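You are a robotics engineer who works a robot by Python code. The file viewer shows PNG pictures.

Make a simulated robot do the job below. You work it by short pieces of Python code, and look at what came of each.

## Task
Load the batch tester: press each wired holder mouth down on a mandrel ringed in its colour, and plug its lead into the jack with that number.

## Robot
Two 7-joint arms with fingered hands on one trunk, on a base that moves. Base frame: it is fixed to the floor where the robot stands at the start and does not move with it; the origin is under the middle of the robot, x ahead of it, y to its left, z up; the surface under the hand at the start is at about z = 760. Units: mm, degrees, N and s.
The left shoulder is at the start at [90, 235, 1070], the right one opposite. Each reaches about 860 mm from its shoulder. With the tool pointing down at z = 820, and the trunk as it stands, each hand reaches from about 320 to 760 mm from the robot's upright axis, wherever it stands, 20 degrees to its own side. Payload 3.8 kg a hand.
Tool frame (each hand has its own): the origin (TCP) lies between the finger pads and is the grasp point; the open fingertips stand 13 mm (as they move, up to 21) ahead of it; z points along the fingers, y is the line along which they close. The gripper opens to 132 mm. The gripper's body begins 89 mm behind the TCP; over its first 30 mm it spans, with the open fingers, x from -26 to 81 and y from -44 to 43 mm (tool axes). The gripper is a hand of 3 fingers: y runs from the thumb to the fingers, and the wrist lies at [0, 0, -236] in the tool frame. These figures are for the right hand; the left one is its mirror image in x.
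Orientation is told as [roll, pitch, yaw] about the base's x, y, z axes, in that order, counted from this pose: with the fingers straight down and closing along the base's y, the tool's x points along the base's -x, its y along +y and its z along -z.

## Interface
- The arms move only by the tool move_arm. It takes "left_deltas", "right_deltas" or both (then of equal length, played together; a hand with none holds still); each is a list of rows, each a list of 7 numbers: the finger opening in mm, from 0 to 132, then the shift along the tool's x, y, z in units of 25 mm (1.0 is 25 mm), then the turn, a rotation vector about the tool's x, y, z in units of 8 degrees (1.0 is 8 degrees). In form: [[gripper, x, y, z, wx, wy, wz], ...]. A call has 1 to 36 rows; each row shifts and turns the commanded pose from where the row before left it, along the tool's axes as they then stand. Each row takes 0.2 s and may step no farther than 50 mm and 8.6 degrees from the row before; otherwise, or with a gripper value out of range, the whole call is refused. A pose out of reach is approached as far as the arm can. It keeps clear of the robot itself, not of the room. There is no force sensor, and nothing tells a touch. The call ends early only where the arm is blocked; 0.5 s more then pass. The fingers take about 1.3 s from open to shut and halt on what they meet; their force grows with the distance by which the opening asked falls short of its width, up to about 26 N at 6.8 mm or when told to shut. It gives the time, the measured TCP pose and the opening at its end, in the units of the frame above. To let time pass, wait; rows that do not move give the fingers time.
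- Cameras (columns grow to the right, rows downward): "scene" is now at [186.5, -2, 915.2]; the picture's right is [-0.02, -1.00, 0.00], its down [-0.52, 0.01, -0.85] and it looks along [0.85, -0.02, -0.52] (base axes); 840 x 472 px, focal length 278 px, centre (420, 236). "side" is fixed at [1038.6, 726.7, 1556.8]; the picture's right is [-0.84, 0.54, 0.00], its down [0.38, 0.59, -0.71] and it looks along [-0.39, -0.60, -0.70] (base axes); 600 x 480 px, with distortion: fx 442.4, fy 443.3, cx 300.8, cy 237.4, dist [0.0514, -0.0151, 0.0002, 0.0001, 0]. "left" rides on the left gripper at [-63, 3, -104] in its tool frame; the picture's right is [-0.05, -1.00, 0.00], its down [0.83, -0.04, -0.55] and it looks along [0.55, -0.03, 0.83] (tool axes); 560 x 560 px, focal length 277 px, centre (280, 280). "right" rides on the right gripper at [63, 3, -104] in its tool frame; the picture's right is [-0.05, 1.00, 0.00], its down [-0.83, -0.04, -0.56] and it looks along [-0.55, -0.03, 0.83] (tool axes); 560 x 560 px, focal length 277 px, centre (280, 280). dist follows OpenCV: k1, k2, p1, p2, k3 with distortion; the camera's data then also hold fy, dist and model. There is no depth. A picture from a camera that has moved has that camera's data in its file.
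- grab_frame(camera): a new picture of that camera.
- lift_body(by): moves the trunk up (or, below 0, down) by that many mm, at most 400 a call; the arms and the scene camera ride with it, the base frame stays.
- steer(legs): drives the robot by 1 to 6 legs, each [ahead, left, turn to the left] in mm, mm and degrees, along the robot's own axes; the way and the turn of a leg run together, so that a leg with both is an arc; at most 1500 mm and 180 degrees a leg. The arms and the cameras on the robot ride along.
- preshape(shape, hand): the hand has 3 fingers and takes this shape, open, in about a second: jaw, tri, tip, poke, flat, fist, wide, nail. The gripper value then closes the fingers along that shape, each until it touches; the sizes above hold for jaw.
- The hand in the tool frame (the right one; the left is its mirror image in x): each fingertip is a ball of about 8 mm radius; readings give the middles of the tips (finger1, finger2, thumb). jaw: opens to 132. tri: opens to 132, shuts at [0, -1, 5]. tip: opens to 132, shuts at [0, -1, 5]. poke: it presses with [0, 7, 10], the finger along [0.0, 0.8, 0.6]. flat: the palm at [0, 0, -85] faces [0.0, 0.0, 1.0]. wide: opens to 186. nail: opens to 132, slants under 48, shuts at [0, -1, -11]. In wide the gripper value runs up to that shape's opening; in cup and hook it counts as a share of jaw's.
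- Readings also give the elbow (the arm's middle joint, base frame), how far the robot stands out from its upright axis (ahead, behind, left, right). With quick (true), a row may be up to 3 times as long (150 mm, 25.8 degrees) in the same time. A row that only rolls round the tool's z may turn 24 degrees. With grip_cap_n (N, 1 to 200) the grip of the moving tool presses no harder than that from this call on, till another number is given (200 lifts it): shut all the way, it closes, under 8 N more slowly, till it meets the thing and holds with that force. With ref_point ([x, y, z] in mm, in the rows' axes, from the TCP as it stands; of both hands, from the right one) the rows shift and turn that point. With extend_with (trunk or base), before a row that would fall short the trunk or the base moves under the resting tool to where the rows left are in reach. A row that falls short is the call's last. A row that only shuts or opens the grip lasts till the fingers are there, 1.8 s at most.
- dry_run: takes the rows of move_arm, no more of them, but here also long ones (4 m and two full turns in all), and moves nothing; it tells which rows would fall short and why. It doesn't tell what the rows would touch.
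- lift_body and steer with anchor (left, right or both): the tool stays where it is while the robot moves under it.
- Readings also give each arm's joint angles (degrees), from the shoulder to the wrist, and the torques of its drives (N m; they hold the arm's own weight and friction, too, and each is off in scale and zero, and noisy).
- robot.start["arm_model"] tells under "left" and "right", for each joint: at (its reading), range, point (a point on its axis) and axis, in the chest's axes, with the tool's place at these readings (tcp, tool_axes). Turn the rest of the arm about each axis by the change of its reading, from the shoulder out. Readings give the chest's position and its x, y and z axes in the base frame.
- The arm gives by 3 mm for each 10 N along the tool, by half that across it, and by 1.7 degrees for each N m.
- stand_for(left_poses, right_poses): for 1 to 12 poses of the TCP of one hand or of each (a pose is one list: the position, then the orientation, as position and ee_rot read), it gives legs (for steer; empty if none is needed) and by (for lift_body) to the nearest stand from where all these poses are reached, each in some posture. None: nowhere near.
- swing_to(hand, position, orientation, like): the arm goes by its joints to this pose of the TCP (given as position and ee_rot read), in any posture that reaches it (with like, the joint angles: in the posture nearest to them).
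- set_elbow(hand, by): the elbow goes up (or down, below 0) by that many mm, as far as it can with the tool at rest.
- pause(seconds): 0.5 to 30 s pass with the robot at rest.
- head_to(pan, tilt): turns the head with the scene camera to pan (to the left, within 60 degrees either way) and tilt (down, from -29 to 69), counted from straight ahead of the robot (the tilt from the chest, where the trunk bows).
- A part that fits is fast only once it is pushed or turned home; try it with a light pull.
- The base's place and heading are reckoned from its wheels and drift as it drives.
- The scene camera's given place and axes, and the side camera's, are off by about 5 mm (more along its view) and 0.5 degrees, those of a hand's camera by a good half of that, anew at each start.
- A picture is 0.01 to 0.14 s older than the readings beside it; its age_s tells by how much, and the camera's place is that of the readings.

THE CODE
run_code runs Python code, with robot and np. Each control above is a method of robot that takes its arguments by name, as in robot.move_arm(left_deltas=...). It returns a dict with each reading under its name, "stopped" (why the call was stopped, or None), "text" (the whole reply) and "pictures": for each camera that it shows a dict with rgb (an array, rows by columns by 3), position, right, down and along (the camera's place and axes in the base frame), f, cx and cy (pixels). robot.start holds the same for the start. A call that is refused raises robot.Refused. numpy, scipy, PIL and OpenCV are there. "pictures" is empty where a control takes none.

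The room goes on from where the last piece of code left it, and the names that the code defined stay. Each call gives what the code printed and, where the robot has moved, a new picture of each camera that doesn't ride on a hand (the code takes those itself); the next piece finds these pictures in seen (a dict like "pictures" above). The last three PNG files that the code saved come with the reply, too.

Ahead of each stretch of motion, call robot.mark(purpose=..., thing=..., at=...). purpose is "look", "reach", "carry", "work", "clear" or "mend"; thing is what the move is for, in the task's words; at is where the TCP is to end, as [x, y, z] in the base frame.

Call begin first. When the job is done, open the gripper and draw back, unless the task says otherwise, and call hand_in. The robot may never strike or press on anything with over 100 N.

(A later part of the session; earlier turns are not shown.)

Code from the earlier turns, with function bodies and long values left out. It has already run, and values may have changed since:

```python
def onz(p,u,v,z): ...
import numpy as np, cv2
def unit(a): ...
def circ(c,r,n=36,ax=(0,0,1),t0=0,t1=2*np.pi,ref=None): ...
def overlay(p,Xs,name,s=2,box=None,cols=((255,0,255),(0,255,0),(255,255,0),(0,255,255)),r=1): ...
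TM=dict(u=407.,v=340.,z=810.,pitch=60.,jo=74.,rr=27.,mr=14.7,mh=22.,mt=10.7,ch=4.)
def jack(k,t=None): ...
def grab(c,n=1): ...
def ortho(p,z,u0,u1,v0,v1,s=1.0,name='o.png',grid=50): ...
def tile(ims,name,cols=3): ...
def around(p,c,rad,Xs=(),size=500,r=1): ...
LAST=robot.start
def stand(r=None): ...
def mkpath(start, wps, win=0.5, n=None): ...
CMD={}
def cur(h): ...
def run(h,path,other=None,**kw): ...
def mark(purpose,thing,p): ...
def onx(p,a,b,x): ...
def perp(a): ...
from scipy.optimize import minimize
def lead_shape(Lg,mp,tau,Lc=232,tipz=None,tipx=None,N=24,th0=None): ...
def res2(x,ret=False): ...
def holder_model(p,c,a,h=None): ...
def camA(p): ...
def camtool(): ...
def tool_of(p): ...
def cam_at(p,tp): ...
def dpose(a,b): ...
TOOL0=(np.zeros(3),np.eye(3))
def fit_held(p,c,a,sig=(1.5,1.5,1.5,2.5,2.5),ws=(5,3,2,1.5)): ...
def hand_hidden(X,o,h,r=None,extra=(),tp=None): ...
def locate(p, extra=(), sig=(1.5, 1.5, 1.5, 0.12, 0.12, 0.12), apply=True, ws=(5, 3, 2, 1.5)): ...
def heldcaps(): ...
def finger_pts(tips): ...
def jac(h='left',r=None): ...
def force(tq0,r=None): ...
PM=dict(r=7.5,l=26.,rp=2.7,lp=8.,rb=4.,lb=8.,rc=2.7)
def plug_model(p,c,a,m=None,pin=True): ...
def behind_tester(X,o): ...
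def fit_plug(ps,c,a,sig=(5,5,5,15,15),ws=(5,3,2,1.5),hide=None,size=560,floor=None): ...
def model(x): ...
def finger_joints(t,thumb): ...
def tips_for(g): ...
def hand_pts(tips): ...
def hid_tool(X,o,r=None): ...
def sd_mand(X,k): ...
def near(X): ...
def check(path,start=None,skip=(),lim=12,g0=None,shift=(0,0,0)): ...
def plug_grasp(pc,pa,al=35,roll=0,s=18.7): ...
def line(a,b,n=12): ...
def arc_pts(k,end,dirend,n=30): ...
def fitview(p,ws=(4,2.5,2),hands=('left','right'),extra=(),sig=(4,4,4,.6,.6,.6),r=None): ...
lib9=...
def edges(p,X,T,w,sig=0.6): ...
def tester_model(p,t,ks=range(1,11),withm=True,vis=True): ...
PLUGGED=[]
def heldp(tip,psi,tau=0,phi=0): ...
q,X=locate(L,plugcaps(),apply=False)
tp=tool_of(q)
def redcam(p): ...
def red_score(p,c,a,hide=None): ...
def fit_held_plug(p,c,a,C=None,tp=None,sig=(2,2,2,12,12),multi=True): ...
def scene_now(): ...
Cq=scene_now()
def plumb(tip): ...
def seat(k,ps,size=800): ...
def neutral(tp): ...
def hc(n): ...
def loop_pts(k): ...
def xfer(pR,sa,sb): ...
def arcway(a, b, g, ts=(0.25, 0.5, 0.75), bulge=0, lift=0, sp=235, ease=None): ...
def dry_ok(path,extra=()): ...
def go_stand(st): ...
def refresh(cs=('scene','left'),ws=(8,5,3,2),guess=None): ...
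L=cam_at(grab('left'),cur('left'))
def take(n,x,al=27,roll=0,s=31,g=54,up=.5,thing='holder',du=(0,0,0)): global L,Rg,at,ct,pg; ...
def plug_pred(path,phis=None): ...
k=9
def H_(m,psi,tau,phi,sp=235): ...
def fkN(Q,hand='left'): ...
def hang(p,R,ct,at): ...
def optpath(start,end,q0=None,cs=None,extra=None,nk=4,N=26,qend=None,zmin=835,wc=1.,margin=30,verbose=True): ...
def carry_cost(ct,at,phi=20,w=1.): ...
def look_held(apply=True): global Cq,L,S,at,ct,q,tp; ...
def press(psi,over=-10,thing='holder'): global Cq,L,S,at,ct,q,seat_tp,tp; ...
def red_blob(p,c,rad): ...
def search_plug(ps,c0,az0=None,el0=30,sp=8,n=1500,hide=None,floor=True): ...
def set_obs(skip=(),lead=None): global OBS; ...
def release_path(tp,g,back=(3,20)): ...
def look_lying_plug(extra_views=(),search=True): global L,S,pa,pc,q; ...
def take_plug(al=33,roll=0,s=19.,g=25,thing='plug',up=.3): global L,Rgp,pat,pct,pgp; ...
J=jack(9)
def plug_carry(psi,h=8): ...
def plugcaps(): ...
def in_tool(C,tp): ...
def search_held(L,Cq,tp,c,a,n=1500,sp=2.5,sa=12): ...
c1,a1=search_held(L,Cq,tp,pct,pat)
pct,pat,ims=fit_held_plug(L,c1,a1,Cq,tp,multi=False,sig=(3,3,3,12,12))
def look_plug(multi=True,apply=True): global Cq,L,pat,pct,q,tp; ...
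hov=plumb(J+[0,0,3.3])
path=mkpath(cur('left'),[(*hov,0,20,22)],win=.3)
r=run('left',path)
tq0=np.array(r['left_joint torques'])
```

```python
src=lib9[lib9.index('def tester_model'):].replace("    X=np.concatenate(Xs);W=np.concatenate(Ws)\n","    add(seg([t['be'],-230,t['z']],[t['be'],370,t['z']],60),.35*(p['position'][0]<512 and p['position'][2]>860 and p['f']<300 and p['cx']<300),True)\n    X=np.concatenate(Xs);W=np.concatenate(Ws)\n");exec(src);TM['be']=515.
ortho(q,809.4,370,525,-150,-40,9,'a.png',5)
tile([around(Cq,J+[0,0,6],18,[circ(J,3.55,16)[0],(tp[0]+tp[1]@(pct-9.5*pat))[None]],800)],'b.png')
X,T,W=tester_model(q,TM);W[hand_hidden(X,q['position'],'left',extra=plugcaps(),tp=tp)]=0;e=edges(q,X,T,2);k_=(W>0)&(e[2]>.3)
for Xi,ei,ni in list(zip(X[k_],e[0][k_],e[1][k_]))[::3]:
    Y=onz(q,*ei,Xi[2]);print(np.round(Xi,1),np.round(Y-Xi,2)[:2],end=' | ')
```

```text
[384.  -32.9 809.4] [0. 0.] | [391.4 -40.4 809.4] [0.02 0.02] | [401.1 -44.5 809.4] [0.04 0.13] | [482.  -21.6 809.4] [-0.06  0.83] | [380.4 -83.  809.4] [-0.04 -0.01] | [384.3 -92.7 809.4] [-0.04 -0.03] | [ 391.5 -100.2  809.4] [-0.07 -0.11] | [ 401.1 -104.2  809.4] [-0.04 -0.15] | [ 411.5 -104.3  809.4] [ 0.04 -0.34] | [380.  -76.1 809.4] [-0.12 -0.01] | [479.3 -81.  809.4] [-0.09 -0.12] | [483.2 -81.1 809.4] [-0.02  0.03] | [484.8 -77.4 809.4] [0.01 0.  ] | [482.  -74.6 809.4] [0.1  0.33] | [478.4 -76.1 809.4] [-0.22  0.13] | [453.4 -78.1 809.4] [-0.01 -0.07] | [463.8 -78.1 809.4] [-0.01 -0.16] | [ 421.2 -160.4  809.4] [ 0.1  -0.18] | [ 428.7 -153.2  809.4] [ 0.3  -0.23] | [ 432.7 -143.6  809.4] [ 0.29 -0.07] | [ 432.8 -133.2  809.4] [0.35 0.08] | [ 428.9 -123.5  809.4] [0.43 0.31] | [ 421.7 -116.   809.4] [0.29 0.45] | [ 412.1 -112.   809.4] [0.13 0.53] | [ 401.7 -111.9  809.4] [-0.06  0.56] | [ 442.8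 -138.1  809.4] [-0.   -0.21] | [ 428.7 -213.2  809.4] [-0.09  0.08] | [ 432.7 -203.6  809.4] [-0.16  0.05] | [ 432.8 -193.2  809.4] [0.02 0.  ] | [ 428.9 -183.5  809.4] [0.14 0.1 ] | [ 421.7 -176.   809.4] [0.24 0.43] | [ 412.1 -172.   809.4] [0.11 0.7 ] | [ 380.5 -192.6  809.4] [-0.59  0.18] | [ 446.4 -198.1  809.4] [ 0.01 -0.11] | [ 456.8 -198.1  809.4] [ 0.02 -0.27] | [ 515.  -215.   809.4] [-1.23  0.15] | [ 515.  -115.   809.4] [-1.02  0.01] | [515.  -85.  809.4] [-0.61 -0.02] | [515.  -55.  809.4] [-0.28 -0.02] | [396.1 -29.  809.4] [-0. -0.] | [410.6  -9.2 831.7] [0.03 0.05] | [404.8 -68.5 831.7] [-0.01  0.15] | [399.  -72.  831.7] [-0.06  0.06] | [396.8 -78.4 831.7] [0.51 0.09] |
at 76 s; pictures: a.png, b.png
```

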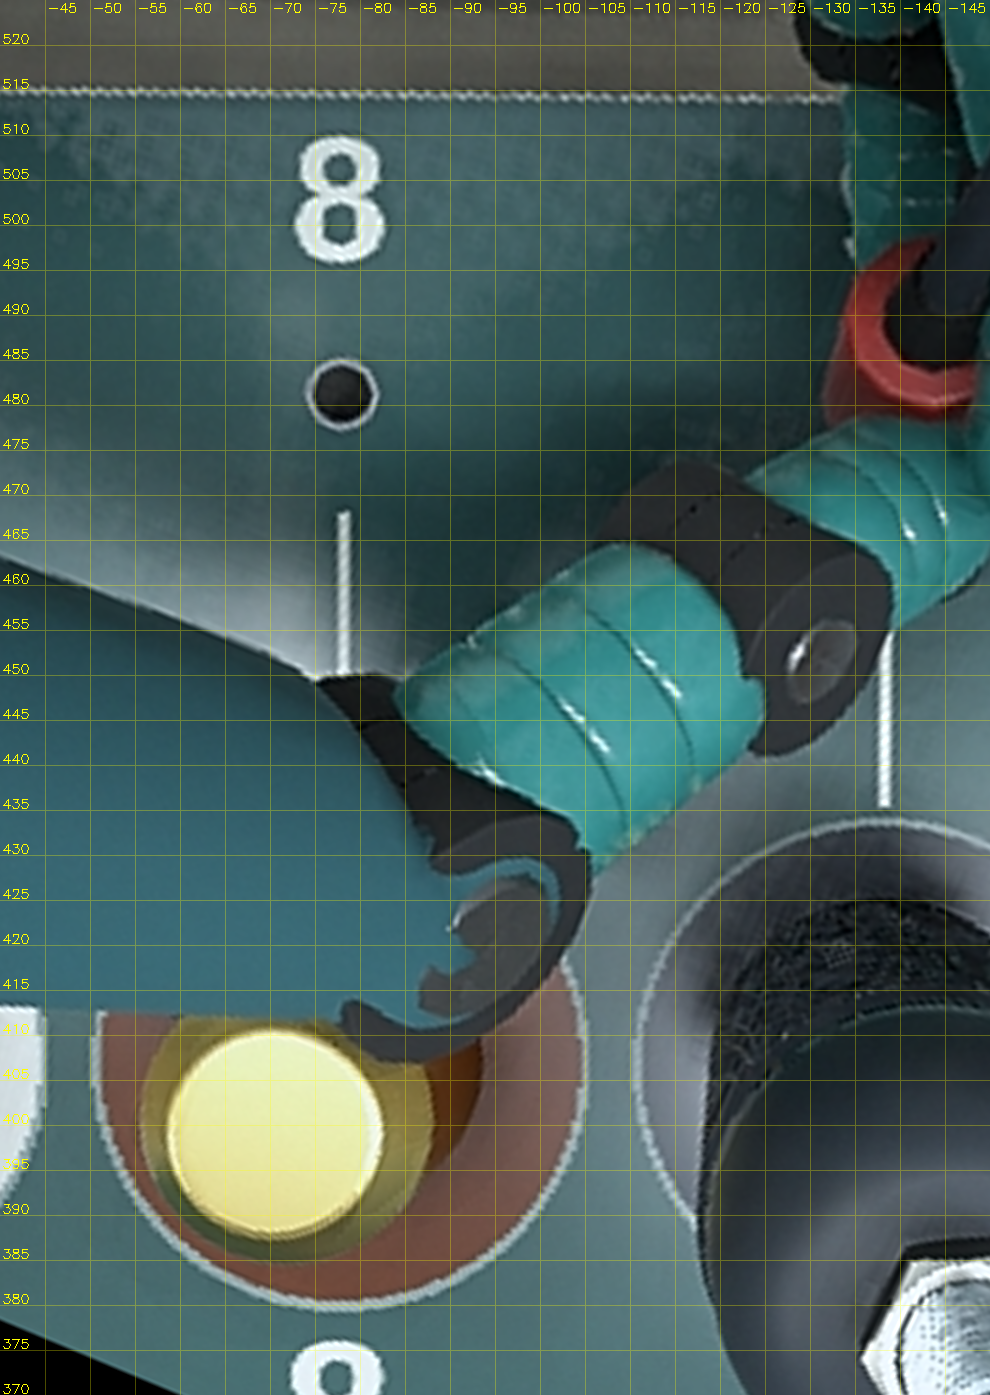

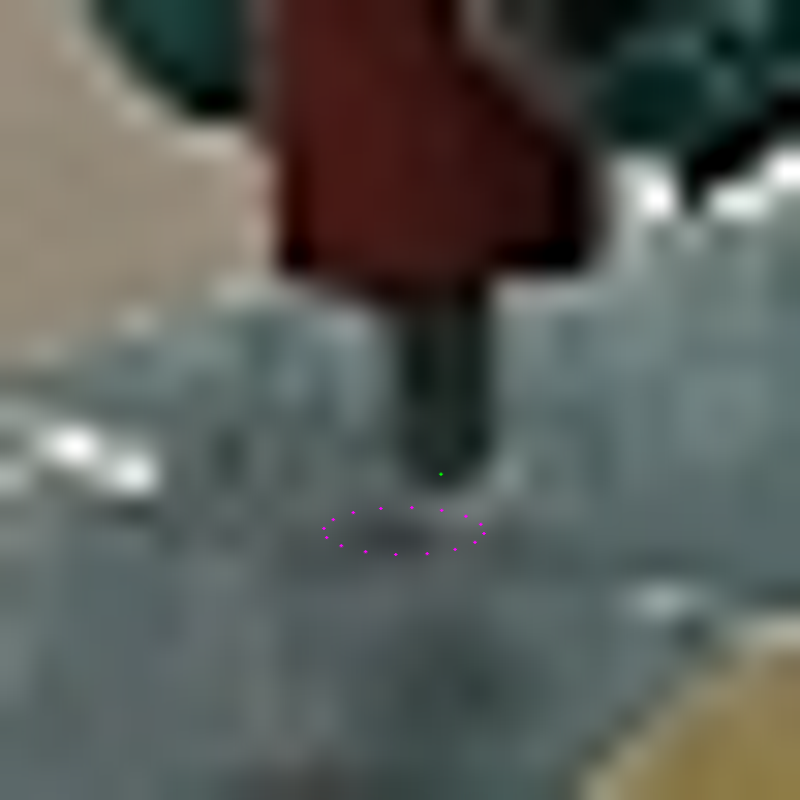

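```python
import inspect
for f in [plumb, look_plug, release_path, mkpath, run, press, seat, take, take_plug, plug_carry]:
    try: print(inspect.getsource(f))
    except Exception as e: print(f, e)
print(PM, k, J, stand())
```

```text
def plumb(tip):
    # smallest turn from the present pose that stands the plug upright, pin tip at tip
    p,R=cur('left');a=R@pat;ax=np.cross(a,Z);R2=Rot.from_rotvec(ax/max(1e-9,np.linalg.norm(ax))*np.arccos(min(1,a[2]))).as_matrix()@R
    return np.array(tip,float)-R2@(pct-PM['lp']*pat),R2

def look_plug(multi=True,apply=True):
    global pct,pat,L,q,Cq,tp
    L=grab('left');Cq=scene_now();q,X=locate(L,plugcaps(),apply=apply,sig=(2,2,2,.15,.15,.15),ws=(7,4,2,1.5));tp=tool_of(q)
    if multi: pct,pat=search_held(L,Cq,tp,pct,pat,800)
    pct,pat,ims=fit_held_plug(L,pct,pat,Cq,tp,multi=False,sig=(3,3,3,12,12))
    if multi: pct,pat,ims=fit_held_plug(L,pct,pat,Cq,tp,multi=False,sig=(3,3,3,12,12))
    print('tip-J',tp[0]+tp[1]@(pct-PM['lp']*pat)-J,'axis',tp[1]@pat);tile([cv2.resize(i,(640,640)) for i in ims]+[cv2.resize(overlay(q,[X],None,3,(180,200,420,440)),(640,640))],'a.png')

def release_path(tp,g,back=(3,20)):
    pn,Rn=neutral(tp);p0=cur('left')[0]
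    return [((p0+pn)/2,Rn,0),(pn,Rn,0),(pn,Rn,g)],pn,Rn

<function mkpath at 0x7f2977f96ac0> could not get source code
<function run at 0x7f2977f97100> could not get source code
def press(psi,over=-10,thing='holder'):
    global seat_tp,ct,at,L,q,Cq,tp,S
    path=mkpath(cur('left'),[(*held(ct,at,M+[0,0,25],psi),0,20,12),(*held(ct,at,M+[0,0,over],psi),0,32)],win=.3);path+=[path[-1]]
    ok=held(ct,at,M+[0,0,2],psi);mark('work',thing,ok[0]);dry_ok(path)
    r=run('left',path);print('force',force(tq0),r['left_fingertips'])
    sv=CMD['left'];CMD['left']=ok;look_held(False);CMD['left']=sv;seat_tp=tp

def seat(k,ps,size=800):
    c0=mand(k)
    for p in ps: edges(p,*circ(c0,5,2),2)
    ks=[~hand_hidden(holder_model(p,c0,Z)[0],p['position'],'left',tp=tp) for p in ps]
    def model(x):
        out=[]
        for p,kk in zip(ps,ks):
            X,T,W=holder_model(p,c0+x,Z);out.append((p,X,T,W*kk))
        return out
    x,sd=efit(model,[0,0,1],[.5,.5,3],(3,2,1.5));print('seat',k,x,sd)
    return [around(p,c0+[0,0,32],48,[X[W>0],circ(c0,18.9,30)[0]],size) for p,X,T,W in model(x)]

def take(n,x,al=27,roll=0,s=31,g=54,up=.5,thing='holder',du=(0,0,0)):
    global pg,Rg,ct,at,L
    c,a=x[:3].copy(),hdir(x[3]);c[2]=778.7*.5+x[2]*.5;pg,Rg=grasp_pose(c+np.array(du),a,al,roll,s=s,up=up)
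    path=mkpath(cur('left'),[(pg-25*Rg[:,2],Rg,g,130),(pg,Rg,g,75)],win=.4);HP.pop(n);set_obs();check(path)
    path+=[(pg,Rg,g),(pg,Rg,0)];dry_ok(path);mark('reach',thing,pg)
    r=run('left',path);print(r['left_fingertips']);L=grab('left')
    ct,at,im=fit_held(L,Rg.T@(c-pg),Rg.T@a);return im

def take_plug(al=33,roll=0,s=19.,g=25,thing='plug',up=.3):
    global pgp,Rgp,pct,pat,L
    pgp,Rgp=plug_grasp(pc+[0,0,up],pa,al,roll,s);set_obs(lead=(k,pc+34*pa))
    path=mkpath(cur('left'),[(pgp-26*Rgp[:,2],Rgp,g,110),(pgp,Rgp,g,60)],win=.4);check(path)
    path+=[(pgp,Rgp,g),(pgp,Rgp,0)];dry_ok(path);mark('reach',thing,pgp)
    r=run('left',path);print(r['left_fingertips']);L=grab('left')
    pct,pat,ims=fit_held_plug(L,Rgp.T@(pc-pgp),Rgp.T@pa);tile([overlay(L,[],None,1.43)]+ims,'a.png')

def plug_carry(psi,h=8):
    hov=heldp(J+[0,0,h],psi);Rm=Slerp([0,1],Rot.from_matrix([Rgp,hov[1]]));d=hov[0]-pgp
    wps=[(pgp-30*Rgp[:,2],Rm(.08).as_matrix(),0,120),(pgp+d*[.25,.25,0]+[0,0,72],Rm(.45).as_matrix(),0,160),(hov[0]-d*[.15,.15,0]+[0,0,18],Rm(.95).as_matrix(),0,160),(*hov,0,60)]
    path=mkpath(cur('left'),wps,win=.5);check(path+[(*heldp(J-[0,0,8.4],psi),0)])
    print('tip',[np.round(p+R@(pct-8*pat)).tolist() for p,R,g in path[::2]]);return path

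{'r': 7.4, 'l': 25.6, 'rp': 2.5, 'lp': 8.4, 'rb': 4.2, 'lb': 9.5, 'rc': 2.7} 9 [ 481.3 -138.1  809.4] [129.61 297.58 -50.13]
at 76 s; pictures: none, as the robot has not moved
```

```python
a1=plumb(J+[0,0,2]);a2=plumb(J-[0,0,PM['lp']+7.5]);a0=plumb(J+[0,0,-2])
print(cur('left')[0],a1[0],a2[0])
path=mkpath(cur('left'),[(*a1,0,8),(*a0,0,12),(*a2,0,16)],win=.2);path+=[path[-1]]
ok=plumb(J-[0,0,PM['lp']]);mark('work','plug of holder 9 into jack 9',ok[0]);dry_ok(path)
r=run('left',path);print('force',force(tq0),r['left_fingertips'],r['stopped'])
sv=CMD['left'];CMD['left']=ok;look_plug(False,apply=False);CMD['left']=sv
```

```text
[ 472.96 -139.32  842.45] [ 474.53 -138.76  840.46] [ 474.53 -138.76  822.56]
10 rows: every row is in reach
t 78.4 stopped None | tcp [ 474.49 -138.78  827.38] z [-0.03 -0.6  -0.8 ] grip 4.8 q [110.1, 54.1, -85.5, 112.3, -122.3, 51.3, -61.7] elb [ 658.  232. 1082.]
   off cmd [-0.03 -0.02  4.82] 1.10 deg
force [ 0.27 -0.06 10.75] [[-11.8, 1.0, 1.2], [12.0, 15.9, 6.1], [0.7, -5.5, 1.2]] None
locate n 132 true-cmd [-0.44 -0.26 -1.74 -0.15 -0.09  0.13] pic-cmd [ 1.66  1.17 -1.58] sd [0.31 0.33 0.16]
plug in hand [14.55  2.71 14.1 ] [-0.54  0.17 -0.82] alpha 55.1 s=18.7 at [ 4.37  5.97 -1.25] sd [0.34 0.38 0.41 0.68 1.9 ]
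tip-J [ 2.06 -0.73 -7.94] axis [-0.07  0.04  1.  ]
at 78 s; pictures: scene, side, a.png
```

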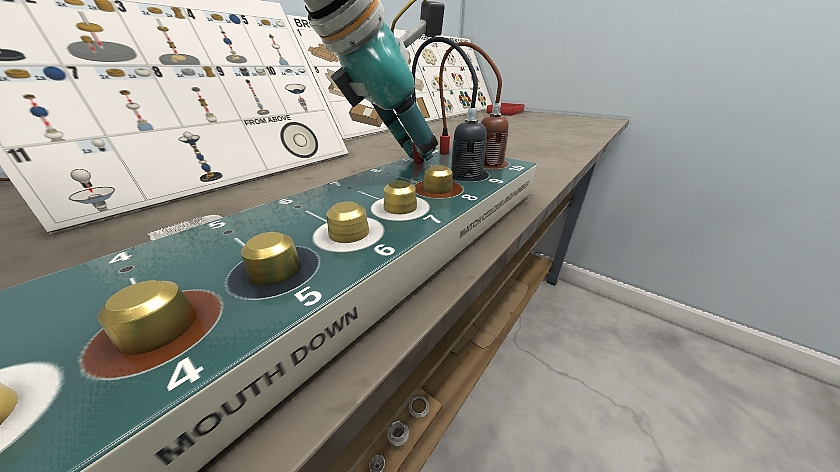

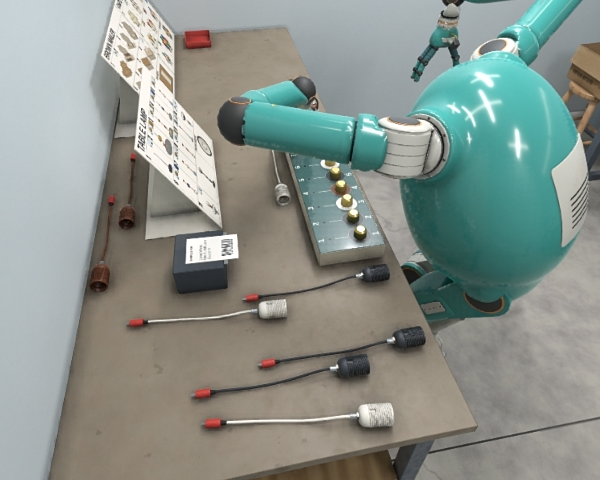

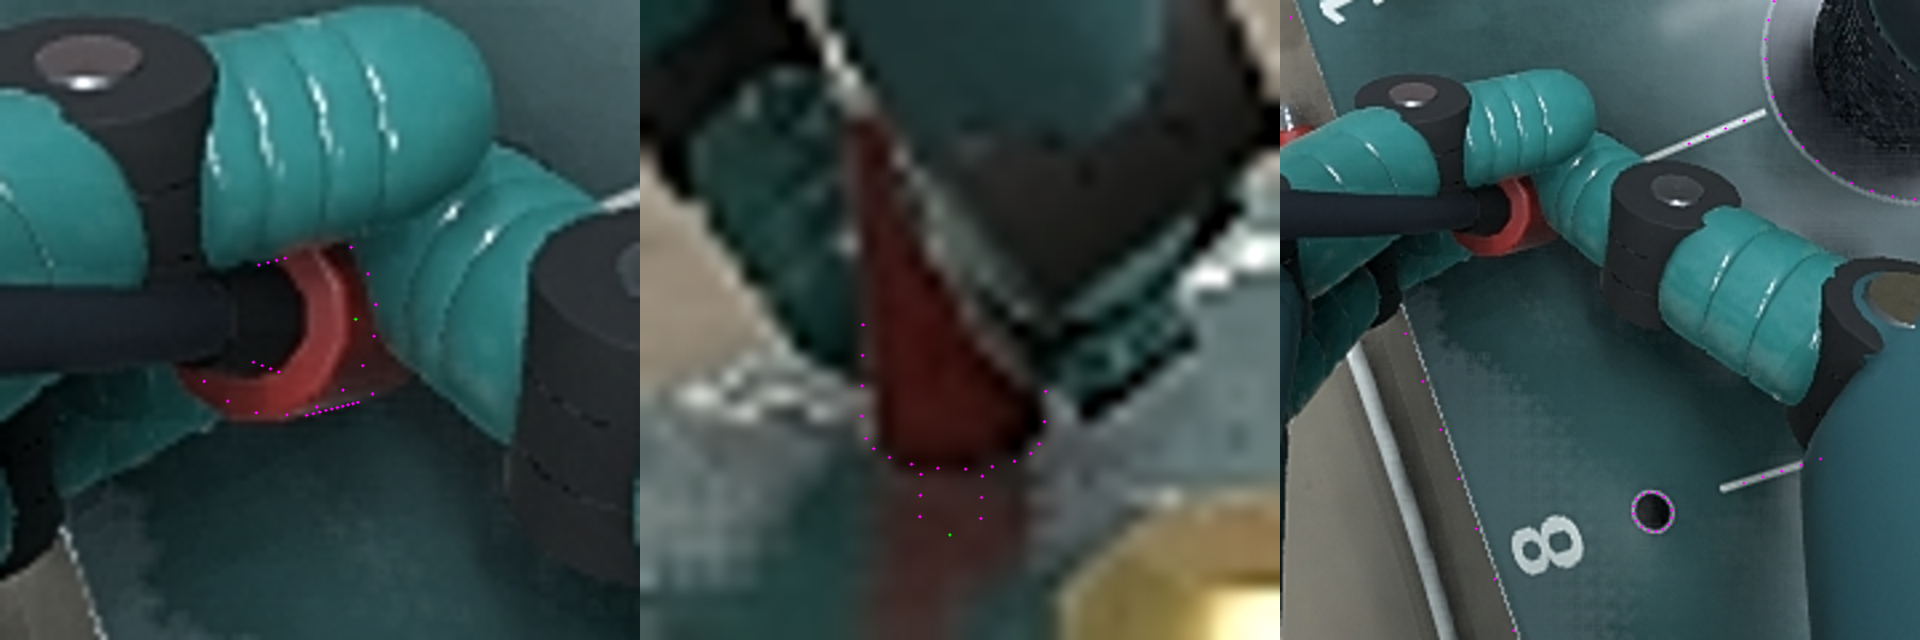

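```python
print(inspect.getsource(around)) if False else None
S=scene_now()
ims=[around(S,(jack(9)+jack(10))/2+[0,0,10],45,[],900),around(S,jack(9)+[0,0,5],22,[circ(jack(9),7.4,24)[0]],900)]
tile(ims,'a.png')
print(tp[0], cur('left')[0])
```

```text
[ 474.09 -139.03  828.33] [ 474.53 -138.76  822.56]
at 78 s; pictures: a.png
```

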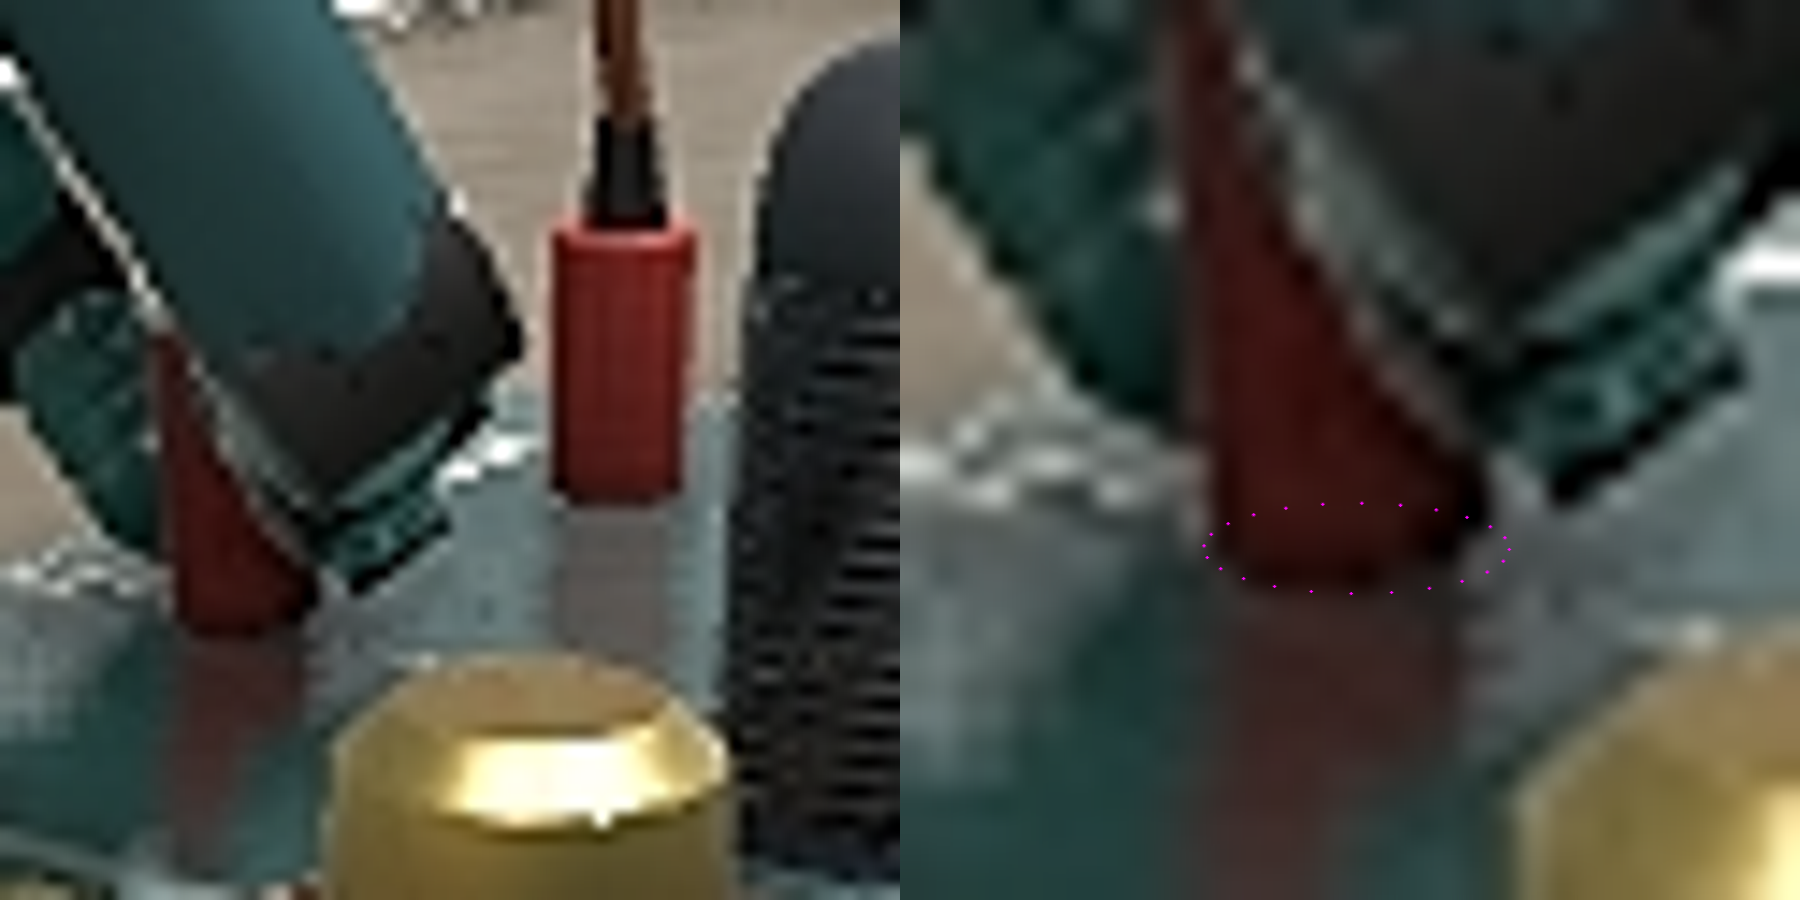

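```python
Ss=[scene_now() for i in range(6)];S=dict(Ss[0]);S['rgb']=np.mean([s['rgb'] for s in Ss],0).astype(np.uint8)
ims=[around(S,jack(kk)+[0,0,2],18,[circ(jack(kk),7.4,24)[0]],900) for kk in (9,10)]
tile([np.clip((i/255.)**.7*255,0,255).astype(np.uint8) for i in ims],'a.png')
```

```text
at 78 s; pictures: a.png
```

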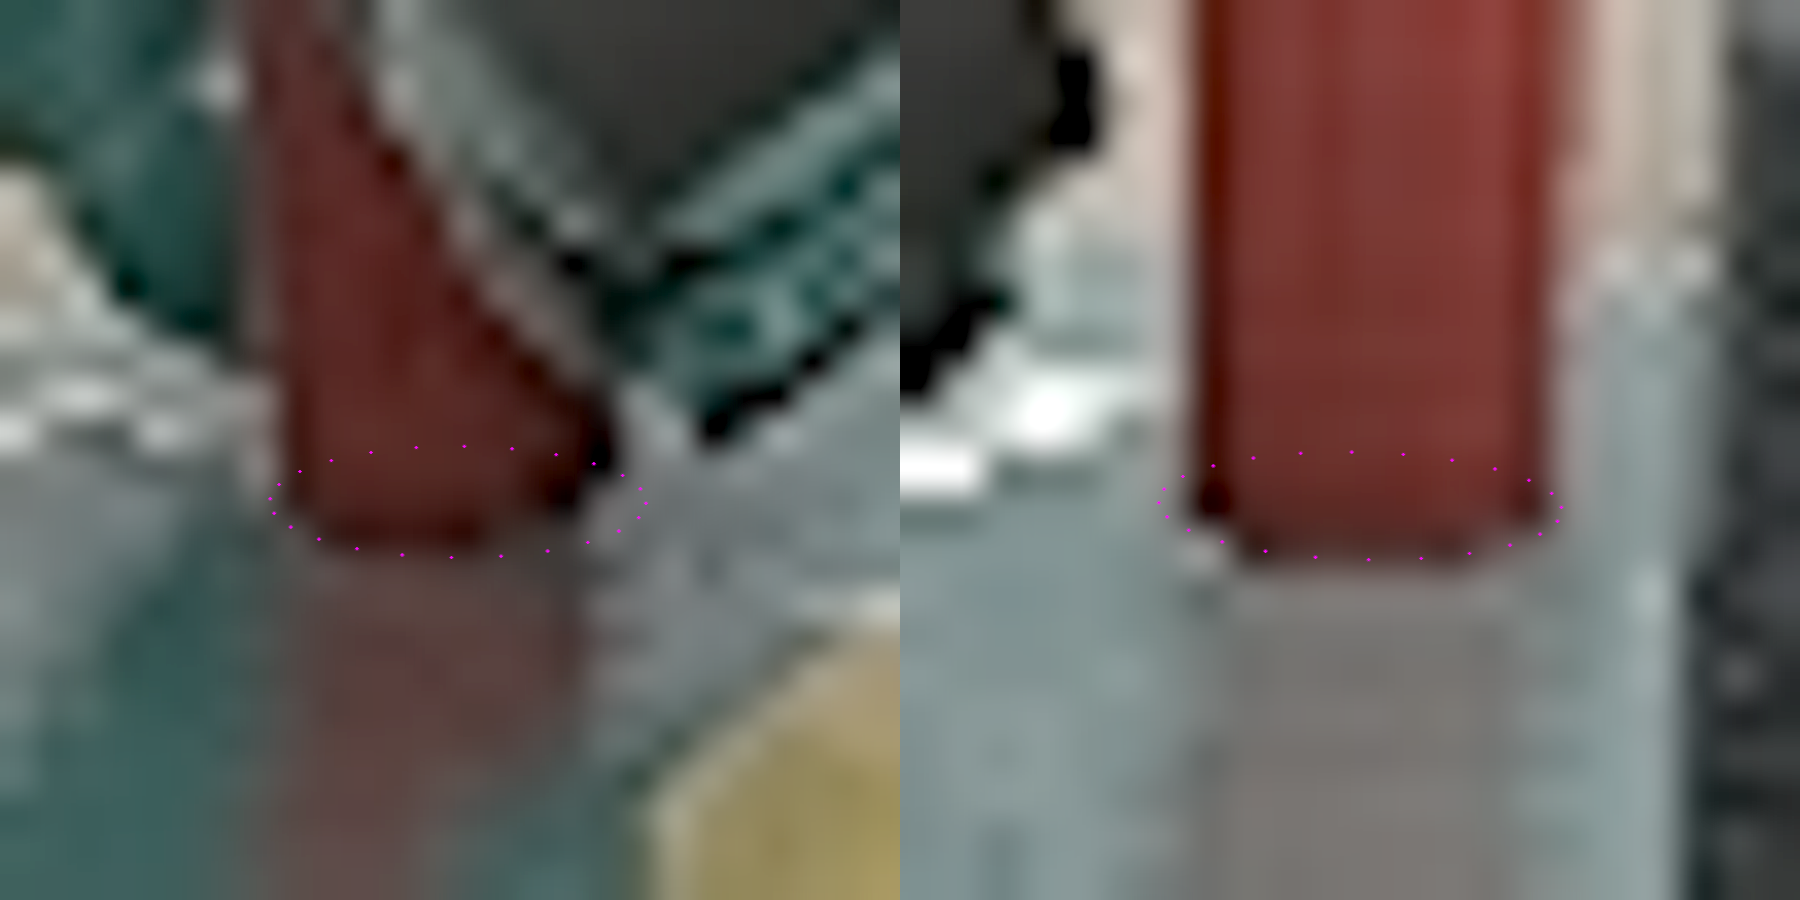

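```python
p0,R0=cur('left');path=mkpath((p0,R0),[(p0-[0,0,3],R0,0,10)],win=.2)
r=run('left',path);print('force',force(tq0),r['left_fingertips'],r['stopped'])
sv=CMD['left'];CMD['left']=tp;look_plug(False,apply=False);CMD['left']=sv;print(tp[0])
def scene_avg(n=5):
    Ss=[scene_now() for i in range(n)];S=dict(Ss[0]);S['rgb']=np.mean([s['rgb'] for s in Ss],0).astype(np.uint8);return S
def flushview(ks,half=18,name='b.png'):
    S=scene_avg();ims=[around(S,jack(kk)+[0,0,2],half,[circ(jack(kk),7.4,24)[0]],800) for kk in ks]
    tile([np.clip((i/255.)**.7*255,0,255).astype(np.uint8) for i in ims],name)
flushview((9,10))
```

```text
t 79.1 stopped None | tcp [ 474.28 -139.08  827.08] z [-0.53 -0.23 -0.82] grip 5.2 q [110.0, 54.0, -85.5, 112.3, -122.5, 51.2, -61.6] elb [ 658.  232. 1082.]
   off cmd [-0.24 -0.31  7.52] 121.74 deg
force [-1.1   1.35 15.36] [[-11.8, 1.0, 1.2], [12.0, 15.9, 6.1], [0.7, -5.5, 1.2]] None
locate n 129 true-cmd [-0.29 -0.02 -0.22 -0.11 -0.09  0.12] pic-cmd [ 2.08  0.2  -0.1 ] sd [0.31 0.33 0.16]
plug in hand [14.55  2.96 14.02] [-0.54  0.19 -0.82] alpha 55.3 s=18.7 at [ 4.54  6.58 -1.36] sd [0.3  0.36 0.36 0.66 1.85]
tip-J [ 1.84 -0.83 -8.03] axis [-0.05  0.05  1.  ]
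[ 473.8  -139.05  828.11]
at 79 s; pictures: scene, side, a.png, b.png
```

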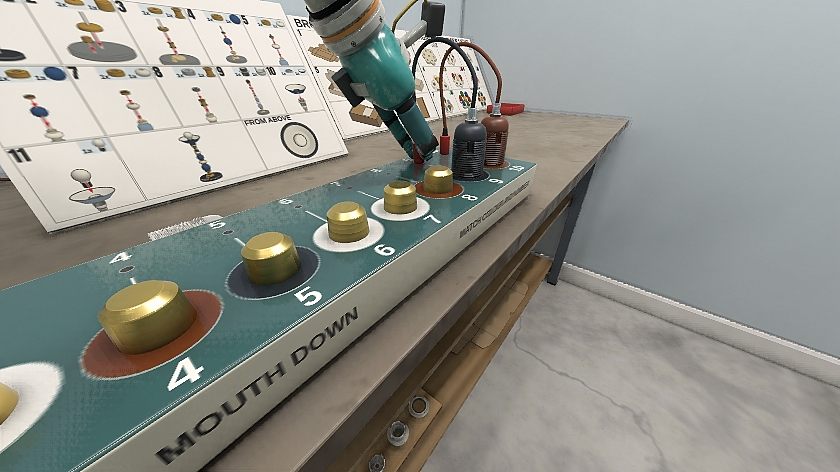

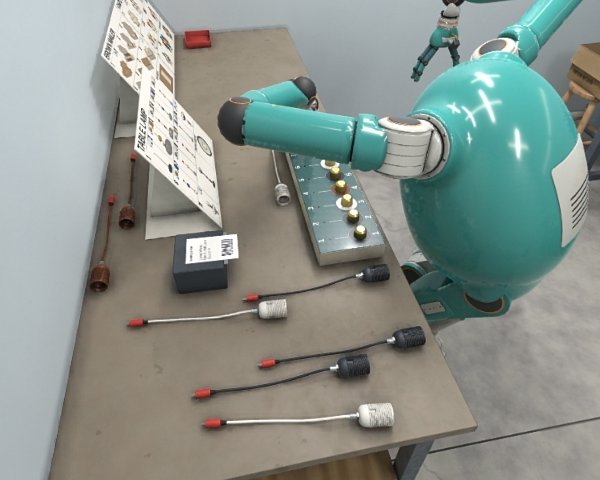

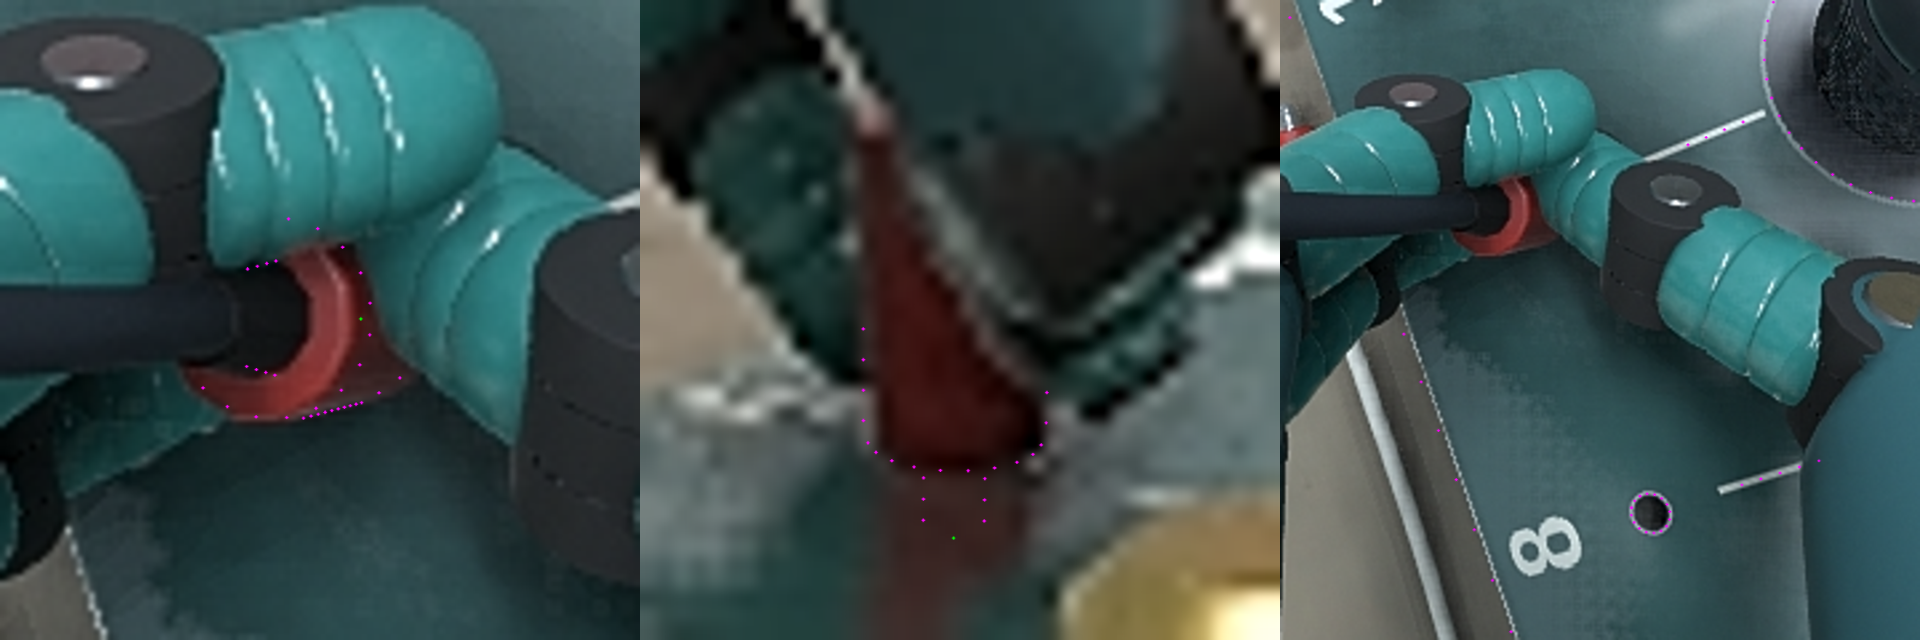

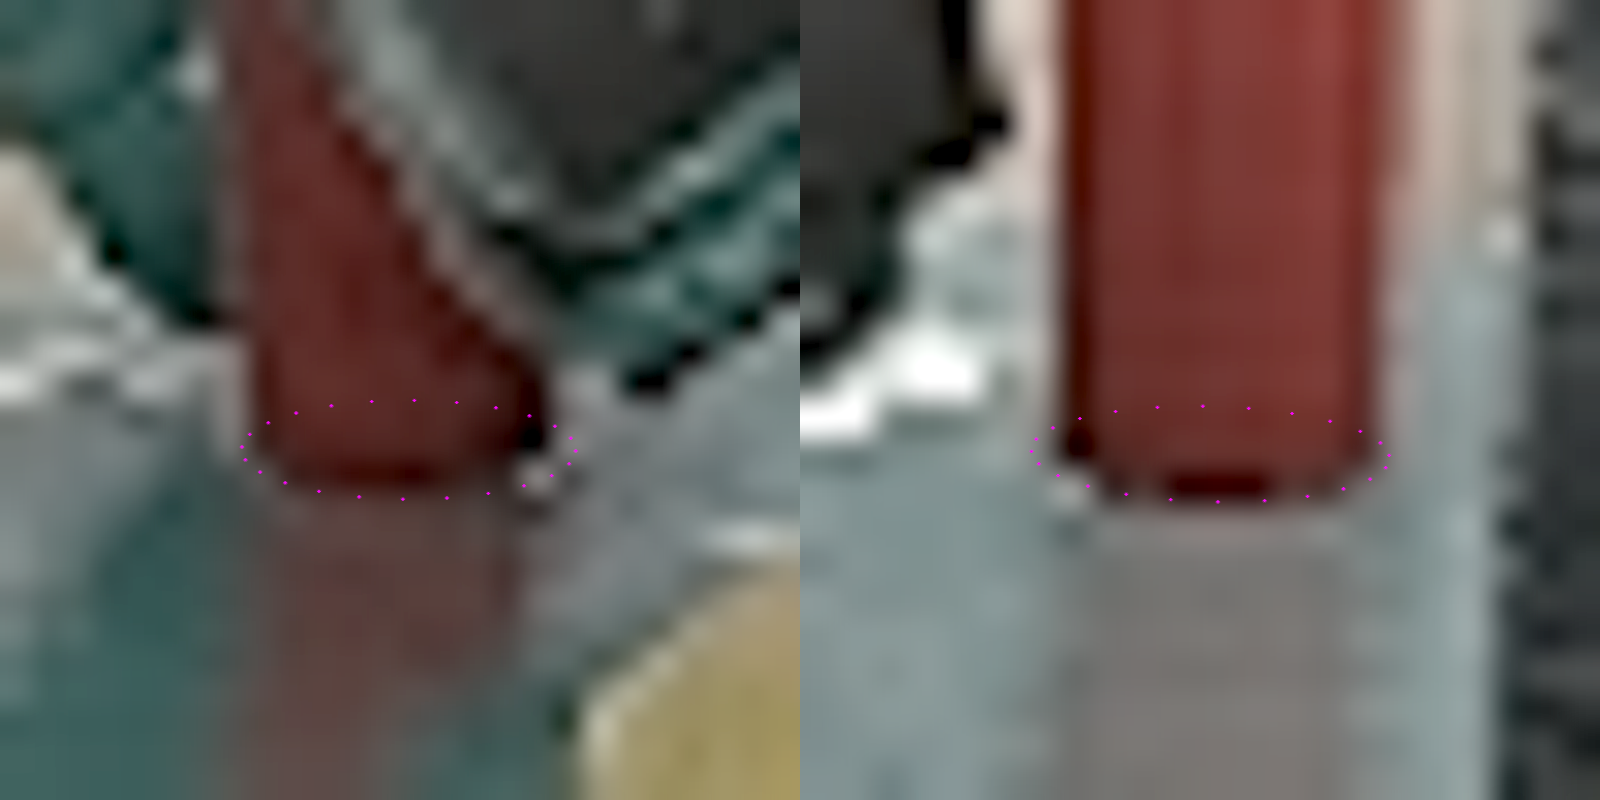

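```python
import glob,os
PLUGGED.append(9)
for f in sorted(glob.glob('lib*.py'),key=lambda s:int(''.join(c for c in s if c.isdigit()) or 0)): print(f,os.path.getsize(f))
print(os.getcwd())
import types
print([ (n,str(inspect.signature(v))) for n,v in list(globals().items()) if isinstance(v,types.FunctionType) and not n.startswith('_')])
```

```text
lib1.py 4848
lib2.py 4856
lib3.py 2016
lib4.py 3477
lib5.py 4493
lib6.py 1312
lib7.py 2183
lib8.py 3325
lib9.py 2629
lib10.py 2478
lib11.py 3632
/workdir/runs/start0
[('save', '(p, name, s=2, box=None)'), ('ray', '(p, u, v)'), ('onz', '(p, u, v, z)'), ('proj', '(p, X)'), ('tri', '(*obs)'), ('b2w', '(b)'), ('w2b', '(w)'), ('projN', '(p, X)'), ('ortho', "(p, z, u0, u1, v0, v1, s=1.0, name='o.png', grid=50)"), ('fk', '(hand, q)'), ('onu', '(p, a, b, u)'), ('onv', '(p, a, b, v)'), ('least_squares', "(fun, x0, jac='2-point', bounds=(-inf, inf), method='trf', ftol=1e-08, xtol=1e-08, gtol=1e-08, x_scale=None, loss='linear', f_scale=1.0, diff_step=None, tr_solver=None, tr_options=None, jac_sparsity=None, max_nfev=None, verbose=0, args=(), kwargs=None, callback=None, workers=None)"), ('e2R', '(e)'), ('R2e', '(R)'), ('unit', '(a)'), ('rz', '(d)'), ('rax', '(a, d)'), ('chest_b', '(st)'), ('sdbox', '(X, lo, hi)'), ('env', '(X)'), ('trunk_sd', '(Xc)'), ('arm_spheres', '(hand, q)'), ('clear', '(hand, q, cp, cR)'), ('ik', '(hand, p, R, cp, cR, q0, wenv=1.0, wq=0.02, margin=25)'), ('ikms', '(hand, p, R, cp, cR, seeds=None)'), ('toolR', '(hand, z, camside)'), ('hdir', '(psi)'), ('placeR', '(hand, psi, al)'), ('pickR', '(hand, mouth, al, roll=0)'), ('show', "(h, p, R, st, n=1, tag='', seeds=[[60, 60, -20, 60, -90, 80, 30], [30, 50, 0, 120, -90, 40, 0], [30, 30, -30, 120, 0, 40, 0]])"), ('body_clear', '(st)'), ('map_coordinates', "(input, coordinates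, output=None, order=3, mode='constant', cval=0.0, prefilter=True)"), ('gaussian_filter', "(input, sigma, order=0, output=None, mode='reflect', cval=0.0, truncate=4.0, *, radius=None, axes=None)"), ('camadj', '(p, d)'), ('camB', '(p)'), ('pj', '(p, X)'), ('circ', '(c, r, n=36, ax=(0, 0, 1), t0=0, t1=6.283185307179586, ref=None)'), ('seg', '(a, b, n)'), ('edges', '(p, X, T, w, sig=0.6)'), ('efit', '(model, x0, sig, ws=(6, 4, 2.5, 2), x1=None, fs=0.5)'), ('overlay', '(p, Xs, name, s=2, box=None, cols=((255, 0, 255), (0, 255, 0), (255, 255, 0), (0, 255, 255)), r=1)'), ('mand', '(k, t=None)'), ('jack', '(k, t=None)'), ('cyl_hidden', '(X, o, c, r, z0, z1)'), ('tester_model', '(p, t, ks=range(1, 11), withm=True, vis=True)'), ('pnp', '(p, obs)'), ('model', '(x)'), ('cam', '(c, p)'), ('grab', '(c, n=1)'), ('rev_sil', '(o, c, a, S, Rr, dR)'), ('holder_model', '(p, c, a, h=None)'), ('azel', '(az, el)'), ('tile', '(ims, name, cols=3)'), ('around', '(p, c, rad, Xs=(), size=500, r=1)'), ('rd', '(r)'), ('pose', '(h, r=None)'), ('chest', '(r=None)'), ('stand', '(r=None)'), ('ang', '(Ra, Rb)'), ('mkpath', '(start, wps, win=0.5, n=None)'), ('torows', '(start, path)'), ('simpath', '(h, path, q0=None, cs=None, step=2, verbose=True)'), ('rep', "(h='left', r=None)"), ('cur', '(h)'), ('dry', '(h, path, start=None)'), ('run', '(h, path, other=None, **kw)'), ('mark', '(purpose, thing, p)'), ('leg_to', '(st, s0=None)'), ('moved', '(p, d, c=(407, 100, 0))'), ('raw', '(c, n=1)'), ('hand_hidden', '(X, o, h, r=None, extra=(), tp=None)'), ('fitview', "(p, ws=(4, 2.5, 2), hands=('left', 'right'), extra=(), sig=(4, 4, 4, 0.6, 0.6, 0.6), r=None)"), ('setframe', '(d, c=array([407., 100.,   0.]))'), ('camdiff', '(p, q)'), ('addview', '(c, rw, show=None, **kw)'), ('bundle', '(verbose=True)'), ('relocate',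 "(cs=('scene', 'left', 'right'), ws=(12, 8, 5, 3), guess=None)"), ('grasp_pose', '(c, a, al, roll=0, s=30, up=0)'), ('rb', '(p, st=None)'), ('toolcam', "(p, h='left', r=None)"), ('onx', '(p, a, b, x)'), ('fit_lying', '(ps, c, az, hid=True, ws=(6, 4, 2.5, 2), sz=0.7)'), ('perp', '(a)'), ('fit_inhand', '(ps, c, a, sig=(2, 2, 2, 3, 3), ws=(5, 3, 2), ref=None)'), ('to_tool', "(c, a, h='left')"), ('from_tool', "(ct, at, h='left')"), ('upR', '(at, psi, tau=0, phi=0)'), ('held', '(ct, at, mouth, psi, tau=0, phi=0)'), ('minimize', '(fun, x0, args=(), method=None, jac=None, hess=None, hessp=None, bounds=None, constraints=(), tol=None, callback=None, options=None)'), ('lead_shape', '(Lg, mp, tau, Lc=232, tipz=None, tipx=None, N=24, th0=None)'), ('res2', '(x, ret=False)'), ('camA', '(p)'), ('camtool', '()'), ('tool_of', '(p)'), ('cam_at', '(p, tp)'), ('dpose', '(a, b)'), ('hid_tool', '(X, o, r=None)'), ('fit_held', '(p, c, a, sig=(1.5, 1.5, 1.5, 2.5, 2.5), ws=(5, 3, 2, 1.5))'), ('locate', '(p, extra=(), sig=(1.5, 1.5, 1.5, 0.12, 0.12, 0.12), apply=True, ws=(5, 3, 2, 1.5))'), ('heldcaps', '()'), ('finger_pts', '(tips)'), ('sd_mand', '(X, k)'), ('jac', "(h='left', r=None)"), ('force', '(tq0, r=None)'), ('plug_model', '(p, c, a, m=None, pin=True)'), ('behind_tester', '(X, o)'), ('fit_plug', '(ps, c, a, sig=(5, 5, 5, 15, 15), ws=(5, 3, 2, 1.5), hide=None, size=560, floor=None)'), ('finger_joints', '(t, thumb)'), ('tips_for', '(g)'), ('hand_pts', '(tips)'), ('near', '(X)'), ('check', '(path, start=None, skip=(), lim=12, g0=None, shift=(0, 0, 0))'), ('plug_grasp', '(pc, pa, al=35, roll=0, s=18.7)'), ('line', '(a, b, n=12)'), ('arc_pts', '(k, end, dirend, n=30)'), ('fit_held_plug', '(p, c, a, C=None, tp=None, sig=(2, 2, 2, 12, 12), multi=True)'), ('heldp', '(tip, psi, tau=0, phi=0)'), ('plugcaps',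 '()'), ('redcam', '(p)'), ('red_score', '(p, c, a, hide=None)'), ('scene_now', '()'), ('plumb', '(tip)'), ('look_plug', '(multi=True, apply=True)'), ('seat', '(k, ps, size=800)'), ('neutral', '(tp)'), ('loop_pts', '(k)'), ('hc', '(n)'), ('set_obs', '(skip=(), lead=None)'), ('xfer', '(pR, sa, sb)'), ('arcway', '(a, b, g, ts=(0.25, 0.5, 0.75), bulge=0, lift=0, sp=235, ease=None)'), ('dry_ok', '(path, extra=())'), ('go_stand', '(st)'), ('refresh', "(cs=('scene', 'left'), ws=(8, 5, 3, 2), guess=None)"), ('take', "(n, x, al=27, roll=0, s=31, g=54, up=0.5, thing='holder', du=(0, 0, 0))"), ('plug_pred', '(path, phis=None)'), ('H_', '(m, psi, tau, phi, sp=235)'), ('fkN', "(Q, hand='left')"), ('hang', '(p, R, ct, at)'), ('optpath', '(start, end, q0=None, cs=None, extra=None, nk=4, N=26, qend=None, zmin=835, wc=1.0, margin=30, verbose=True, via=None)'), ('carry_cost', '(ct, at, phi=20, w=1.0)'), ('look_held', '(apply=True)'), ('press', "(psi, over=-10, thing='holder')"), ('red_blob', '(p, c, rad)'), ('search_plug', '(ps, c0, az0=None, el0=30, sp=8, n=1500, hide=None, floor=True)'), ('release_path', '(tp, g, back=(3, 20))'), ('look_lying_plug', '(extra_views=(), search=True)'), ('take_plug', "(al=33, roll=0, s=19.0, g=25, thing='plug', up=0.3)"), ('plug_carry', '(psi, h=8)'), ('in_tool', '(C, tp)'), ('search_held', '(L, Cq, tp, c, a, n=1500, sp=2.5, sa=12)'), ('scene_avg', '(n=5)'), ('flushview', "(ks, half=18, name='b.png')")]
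at 79 s; pictures: none, as the robot has not moved
```

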